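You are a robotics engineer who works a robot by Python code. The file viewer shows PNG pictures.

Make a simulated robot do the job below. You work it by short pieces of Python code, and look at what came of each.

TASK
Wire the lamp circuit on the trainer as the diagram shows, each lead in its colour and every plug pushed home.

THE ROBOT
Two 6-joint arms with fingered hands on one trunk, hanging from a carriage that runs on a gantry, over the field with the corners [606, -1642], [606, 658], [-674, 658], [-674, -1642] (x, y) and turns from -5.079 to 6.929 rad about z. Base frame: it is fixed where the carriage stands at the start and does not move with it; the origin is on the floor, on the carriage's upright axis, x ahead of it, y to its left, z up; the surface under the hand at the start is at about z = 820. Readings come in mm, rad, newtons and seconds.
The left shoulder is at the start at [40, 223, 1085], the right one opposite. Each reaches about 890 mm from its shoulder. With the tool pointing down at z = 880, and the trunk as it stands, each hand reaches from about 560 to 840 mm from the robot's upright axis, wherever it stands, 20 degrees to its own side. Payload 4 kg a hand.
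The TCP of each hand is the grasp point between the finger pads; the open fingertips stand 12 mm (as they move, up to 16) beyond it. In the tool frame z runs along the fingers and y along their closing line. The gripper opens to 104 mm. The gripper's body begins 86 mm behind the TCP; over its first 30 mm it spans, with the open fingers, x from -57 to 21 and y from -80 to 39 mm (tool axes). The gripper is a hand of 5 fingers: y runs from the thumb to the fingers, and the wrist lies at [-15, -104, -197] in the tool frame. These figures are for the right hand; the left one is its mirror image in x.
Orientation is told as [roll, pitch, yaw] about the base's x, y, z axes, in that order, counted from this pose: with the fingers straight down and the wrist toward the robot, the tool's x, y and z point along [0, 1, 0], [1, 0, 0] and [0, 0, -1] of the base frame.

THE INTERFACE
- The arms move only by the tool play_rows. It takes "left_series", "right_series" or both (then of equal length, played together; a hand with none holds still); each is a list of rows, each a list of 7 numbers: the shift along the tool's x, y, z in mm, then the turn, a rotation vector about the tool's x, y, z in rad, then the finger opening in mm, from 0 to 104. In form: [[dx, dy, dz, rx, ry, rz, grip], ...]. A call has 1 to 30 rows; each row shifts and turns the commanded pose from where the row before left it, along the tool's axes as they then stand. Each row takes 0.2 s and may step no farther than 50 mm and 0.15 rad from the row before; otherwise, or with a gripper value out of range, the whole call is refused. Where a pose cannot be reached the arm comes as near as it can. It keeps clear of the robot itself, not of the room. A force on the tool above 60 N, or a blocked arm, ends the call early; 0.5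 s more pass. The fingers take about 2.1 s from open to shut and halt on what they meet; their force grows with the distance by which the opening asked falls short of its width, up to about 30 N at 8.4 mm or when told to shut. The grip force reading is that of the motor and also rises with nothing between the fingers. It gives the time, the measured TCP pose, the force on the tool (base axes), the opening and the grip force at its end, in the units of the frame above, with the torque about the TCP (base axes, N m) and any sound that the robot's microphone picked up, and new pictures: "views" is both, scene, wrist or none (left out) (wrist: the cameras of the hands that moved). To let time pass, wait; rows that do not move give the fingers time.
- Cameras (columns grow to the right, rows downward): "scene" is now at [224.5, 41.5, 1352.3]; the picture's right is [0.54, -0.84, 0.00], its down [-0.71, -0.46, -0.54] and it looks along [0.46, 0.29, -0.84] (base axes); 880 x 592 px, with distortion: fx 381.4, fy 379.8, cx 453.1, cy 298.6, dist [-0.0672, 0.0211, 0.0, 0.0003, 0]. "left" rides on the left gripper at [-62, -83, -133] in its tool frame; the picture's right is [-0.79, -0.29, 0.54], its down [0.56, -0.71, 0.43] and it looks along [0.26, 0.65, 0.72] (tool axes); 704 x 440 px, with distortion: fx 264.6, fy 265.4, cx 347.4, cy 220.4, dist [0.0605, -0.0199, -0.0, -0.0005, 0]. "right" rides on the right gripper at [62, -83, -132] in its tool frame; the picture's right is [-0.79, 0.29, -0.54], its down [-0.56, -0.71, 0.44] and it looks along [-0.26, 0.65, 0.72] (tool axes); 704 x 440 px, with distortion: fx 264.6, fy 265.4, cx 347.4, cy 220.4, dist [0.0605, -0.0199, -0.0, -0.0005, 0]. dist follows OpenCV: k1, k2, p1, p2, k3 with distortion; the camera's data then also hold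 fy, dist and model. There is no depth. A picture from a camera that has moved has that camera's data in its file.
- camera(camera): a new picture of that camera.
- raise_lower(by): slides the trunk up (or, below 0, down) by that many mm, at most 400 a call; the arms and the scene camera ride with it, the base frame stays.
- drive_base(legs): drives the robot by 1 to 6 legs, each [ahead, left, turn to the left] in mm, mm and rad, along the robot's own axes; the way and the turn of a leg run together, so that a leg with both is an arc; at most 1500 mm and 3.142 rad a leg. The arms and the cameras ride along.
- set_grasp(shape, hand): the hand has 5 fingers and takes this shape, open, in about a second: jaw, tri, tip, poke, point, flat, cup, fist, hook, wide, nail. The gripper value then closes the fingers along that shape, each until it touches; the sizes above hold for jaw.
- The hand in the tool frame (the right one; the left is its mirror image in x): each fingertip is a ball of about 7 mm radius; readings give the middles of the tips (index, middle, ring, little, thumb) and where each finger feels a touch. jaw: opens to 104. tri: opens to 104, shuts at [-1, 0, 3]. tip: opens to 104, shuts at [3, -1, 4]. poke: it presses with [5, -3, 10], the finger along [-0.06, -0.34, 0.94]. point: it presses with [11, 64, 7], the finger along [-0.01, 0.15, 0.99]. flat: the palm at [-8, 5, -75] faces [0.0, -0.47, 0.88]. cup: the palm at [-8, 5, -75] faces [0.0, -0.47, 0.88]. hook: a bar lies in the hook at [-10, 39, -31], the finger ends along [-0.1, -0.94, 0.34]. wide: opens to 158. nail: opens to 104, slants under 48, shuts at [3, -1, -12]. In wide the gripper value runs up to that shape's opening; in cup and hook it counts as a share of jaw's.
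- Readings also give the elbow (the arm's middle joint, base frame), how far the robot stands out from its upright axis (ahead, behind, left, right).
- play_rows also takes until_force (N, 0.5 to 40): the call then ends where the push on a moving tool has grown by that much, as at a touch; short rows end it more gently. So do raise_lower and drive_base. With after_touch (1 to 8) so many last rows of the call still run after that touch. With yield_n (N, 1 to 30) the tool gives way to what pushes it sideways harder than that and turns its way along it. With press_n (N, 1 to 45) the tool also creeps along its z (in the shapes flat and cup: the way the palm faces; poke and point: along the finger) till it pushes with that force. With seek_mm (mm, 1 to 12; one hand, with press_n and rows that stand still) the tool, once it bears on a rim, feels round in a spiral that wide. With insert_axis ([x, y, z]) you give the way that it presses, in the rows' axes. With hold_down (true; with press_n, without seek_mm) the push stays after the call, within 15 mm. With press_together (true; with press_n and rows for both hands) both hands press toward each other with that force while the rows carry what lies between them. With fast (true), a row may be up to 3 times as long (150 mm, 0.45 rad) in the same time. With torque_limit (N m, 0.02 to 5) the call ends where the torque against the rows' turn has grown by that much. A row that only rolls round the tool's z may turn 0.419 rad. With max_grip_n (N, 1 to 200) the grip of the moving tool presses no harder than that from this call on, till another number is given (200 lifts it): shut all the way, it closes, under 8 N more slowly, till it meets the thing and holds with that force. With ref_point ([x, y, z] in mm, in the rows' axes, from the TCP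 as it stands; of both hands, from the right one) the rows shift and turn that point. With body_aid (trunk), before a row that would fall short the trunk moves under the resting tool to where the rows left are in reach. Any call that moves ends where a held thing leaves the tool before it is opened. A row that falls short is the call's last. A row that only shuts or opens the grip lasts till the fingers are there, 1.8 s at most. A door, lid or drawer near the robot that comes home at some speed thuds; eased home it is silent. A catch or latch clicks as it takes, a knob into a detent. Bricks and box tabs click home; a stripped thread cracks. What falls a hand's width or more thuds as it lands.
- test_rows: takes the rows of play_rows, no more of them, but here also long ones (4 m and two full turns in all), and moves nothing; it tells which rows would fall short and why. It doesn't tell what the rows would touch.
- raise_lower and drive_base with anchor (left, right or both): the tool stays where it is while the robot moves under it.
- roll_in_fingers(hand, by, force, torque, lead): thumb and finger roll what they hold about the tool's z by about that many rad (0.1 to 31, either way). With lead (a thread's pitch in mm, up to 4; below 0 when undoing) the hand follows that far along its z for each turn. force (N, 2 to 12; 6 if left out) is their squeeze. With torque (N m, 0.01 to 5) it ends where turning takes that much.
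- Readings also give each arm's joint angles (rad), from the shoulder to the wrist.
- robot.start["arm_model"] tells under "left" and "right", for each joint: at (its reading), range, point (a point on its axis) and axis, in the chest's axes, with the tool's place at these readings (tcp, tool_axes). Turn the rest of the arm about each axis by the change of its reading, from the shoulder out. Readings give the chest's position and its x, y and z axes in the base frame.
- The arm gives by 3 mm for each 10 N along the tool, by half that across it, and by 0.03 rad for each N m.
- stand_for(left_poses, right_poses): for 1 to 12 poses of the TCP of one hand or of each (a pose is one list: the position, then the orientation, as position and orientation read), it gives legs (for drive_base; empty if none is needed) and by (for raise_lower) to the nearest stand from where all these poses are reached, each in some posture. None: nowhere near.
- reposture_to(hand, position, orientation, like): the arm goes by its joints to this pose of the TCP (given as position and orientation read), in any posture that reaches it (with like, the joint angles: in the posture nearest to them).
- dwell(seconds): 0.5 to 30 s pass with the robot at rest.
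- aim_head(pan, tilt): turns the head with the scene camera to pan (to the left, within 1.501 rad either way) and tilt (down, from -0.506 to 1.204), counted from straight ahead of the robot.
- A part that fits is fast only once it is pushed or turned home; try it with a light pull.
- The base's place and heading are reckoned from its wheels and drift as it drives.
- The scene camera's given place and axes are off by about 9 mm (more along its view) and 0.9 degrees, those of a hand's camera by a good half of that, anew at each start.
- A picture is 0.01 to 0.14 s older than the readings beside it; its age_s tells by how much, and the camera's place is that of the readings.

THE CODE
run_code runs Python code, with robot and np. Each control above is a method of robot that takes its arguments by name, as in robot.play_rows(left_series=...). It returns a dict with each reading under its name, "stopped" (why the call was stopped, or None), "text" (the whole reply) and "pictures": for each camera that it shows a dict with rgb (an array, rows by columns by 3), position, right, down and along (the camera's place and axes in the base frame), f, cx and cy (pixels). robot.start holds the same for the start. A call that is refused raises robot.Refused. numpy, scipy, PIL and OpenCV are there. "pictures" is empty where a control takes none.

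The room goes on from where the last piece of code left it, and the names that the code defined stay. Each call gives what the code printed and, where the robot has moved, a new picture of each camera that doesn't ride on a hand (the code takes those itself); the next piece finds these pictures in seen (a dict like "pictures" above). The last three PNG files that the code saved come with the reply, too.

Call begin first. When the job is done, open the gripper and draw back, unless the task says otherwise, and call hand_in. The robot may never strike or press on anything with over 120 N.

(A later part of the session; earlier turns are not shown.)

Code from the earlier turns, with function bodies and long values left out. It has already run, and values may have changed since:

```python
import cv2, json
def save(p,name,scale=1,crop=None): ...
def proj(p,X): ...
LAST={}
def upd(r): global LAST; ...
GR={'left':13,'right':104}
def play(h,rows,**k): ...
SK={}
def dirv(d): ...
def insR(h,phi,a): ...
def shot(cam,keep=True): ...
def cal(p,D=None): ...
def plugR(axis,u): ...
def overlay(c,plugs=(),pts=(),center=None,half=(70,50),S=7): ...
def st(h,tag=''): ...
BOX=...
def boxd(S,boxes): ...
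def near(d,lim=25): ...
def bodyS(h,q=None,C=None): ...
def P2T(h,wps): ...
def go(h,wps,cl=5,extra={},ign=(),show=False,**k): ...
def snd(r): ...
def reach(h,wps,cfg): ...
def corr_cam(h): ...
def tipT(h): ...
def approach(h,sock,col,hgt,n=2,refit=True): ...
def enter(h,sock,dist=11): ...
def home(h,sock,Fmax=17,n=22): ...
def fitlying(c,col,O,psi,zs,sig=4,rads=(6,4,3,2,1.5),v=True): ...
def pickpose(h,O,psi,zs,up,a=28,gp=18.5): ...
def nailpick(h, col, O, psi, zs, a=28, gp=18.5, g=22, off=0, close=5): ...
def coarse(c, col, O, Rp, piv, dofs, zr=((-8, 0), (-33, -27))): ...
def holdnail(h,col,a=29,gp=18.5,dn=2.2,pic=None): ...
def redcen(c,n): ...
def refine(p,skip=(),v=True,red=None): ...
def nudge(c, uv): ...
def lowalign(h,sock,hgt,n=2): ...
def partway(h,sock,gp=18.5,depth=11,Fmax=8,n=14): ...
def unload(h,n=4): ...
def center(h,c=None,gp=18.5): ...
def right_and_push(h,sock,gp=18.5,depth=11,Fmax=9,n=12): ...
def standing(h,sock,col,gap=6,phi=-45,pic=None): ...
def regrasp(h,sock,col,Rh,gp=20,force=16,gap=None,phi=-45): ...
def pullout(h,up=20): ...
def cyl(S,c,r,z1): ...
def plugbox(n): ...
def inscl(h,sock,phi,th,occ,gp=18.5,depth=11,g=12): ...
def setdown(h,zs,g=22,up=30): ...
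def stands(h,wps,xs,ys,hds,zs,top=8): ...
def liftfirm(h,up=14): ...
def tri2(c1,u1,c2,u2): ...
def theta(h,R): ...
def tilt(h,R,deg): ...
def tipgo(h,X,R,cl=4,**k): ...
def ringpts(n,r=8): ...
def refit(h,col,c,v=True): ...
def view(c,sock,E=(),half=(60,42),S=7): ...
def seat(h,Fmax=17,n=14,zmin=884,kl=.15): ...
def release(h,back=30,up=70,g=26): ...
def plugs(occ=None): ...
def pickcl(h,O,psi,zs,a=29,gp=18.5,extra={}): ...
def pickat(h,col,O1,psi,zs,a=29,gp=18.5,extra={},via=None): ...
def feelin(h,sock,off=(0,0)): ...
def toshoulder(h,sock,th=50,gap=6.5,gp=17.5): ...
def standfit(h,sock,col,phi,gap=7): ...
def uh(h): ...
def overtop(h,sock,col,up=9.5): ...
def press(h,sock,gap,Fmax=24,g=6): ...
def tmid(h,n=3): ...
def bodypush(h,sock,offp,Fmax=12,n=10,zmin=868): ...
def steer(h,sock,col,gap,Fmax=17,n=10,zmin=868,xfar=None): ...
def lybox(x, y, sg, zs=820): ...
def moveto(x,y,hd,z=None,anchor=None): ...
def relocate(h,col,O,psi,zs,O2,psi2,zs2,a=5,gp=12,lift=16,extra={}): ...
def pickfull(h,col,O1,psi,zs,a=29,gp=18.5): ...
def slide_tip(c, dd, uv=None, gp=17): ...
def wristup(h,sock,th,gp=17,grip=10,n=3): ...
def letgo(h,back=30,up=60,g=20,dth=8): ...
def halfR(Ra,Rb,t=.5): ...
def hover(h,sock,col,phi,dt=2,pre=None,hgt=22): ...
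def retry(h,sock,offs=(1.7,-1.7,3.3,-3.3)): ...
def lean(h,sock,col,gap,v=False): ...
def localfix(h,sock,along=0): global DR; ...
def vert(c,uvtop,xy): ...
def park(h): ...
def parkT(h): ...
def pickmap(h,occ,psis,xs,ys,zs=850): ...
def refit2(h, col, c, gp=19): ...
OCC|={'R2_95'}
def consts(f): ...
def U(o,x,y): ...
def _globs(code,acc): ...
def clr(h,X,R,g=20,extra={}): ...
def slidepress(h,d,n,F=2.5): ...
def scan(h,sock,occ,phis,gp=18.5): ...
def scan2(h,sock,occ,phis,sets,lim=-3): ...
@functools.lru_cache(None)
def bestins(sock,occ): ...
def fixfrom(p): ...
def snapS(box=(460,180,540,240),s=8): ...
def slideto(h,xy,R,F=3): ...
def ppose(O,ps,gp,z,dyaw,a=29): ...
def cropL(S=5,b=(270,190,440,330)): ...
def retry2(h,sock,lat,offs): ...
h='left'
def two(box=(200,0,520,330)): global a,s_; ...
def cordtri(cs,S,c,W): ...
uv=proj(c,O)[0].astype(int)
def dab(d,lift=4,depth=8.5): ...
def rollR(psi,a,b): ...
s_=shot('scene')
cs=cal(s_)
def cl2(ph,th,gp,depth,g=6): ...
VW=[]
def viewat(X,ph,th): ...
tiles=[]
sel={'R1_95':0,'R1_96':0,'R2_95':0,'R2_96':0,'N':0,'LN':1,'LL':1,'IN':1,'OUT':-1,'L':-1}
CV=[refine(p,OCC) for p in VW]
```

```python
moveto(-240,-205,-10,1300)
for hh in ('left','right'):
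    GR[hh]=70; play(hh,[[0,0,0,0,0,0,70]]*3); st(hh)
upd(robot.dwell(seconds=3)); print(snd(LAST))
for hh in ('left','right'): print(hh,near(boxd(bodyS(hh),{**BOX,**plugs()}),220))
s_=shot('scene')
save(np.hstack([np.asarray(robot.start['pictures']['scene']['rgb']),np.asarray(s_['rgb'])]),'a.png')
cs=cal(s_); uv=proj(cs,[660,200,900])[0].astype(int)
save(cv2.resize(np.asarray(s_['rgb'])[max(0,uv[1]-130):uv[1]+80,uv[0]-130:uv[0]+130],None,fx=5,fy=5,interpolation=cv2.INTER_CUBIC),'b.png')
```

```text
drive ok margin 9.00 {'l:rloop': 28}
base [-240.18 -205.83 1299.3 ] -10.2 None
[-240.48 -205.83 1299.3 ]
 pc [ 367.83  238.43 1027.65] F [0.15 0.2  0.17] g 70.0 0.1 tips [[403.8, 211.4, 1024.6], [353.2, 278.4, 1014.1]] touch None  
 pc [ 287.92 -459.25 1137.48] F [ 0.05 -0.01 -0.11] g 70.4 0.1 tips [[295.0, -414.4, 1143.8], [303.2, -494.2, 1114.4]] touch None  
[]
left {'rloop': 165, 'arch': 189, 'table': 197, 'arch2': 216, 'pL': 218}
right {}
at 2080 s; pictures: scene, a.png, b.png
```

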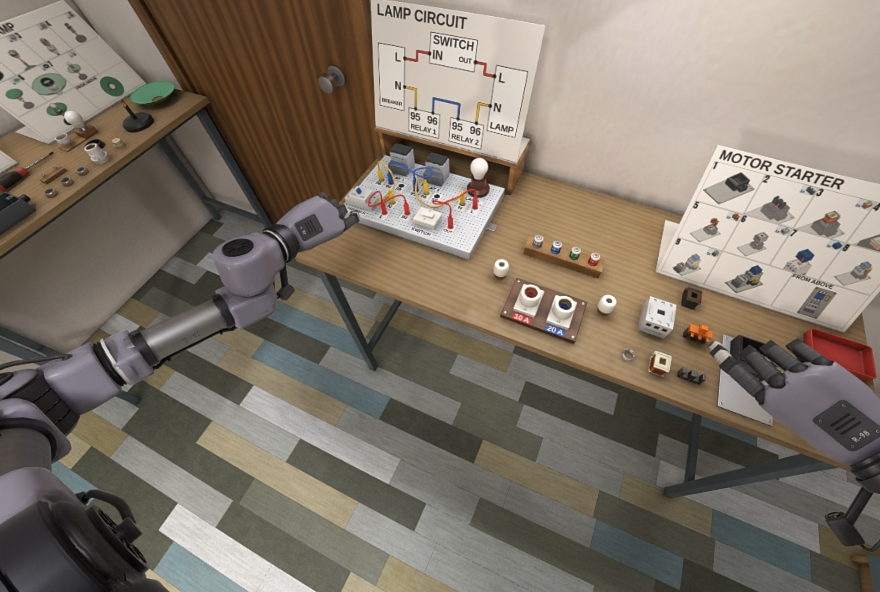

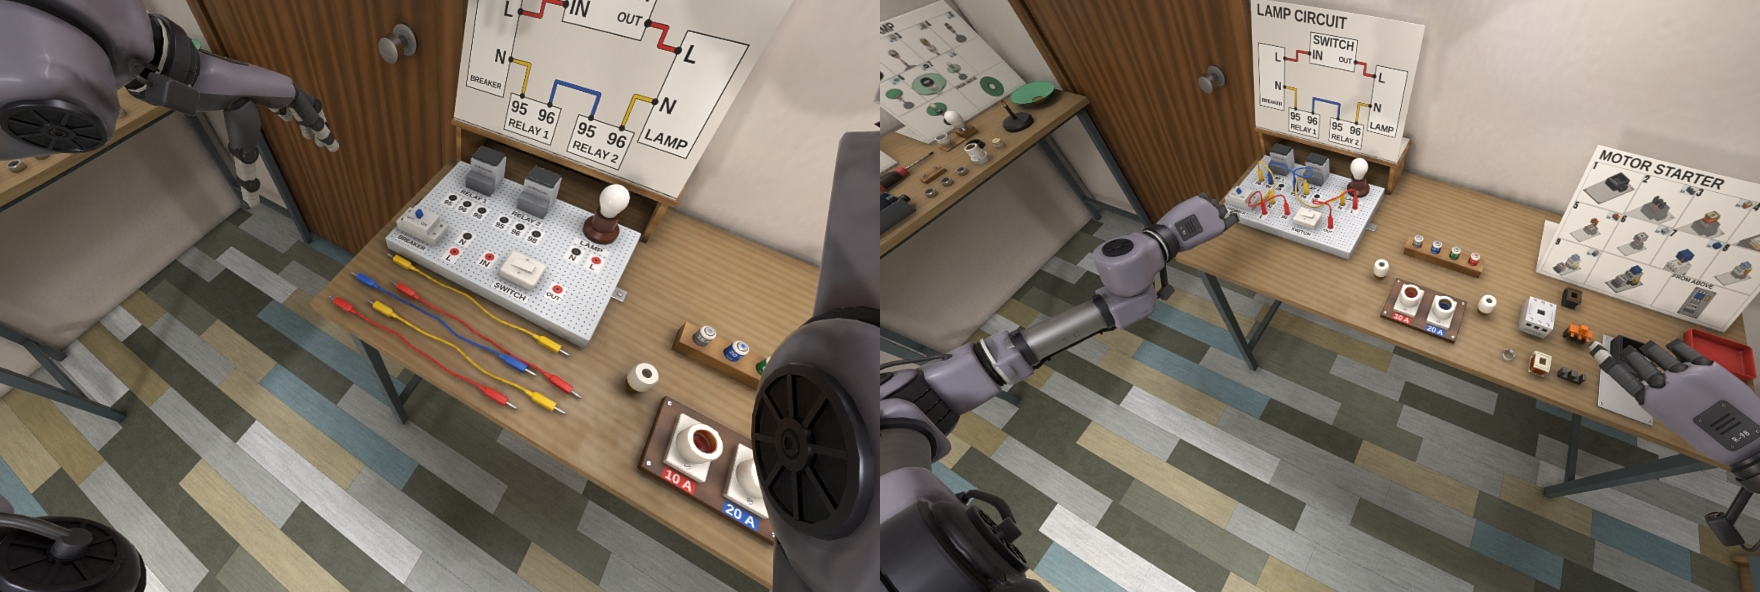

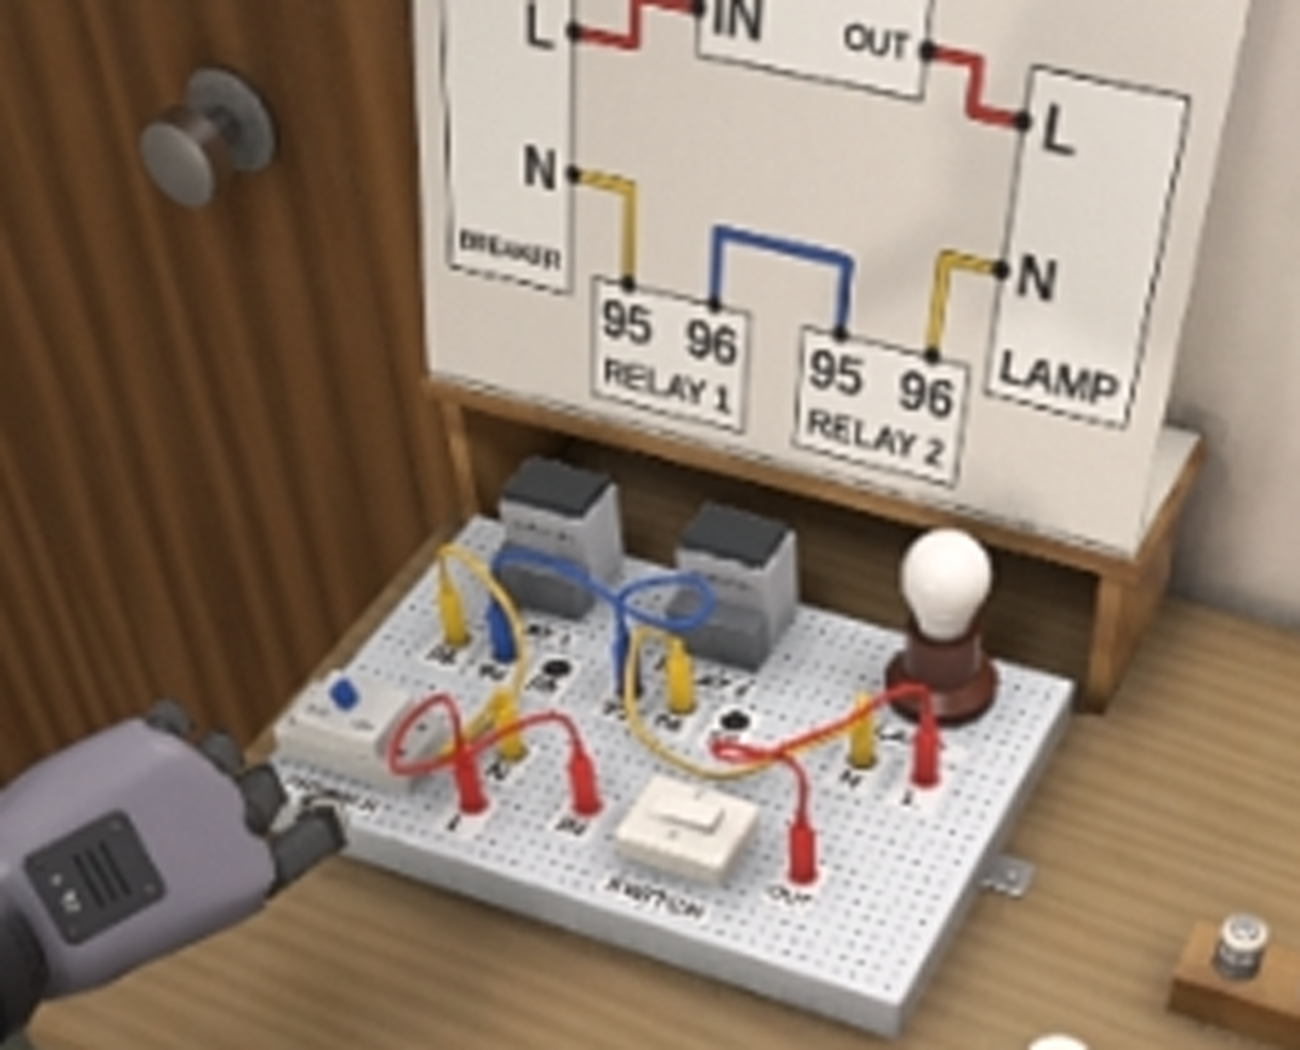

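```python
p0=np.asarray(robot.start['pictures']['scene']['rgb'])
A=cv2.resize(p0[195:305,385:565],None,fx=5,fy=5,interpolation=cv2.INTER_CUBIC)
B=cv2.resize(np.asarray(s_['rgb'])[172:242,342:456],(900,550),interpolation=cv2.INTER_CUBIC)
save(np.hstack([A,B]),'a.png')
```

```text
at 2080 s; pictures: a.png
```

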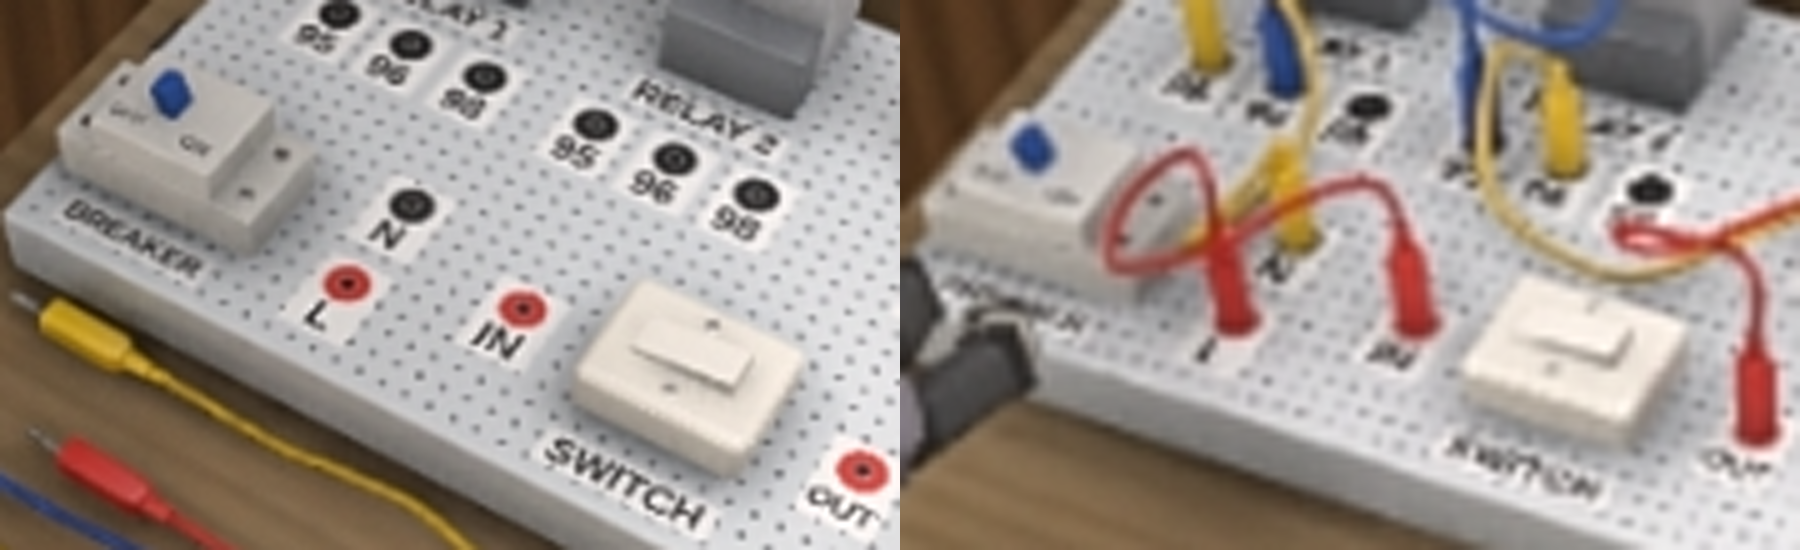

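Request:
hand_in()

```text
Handed in.
```

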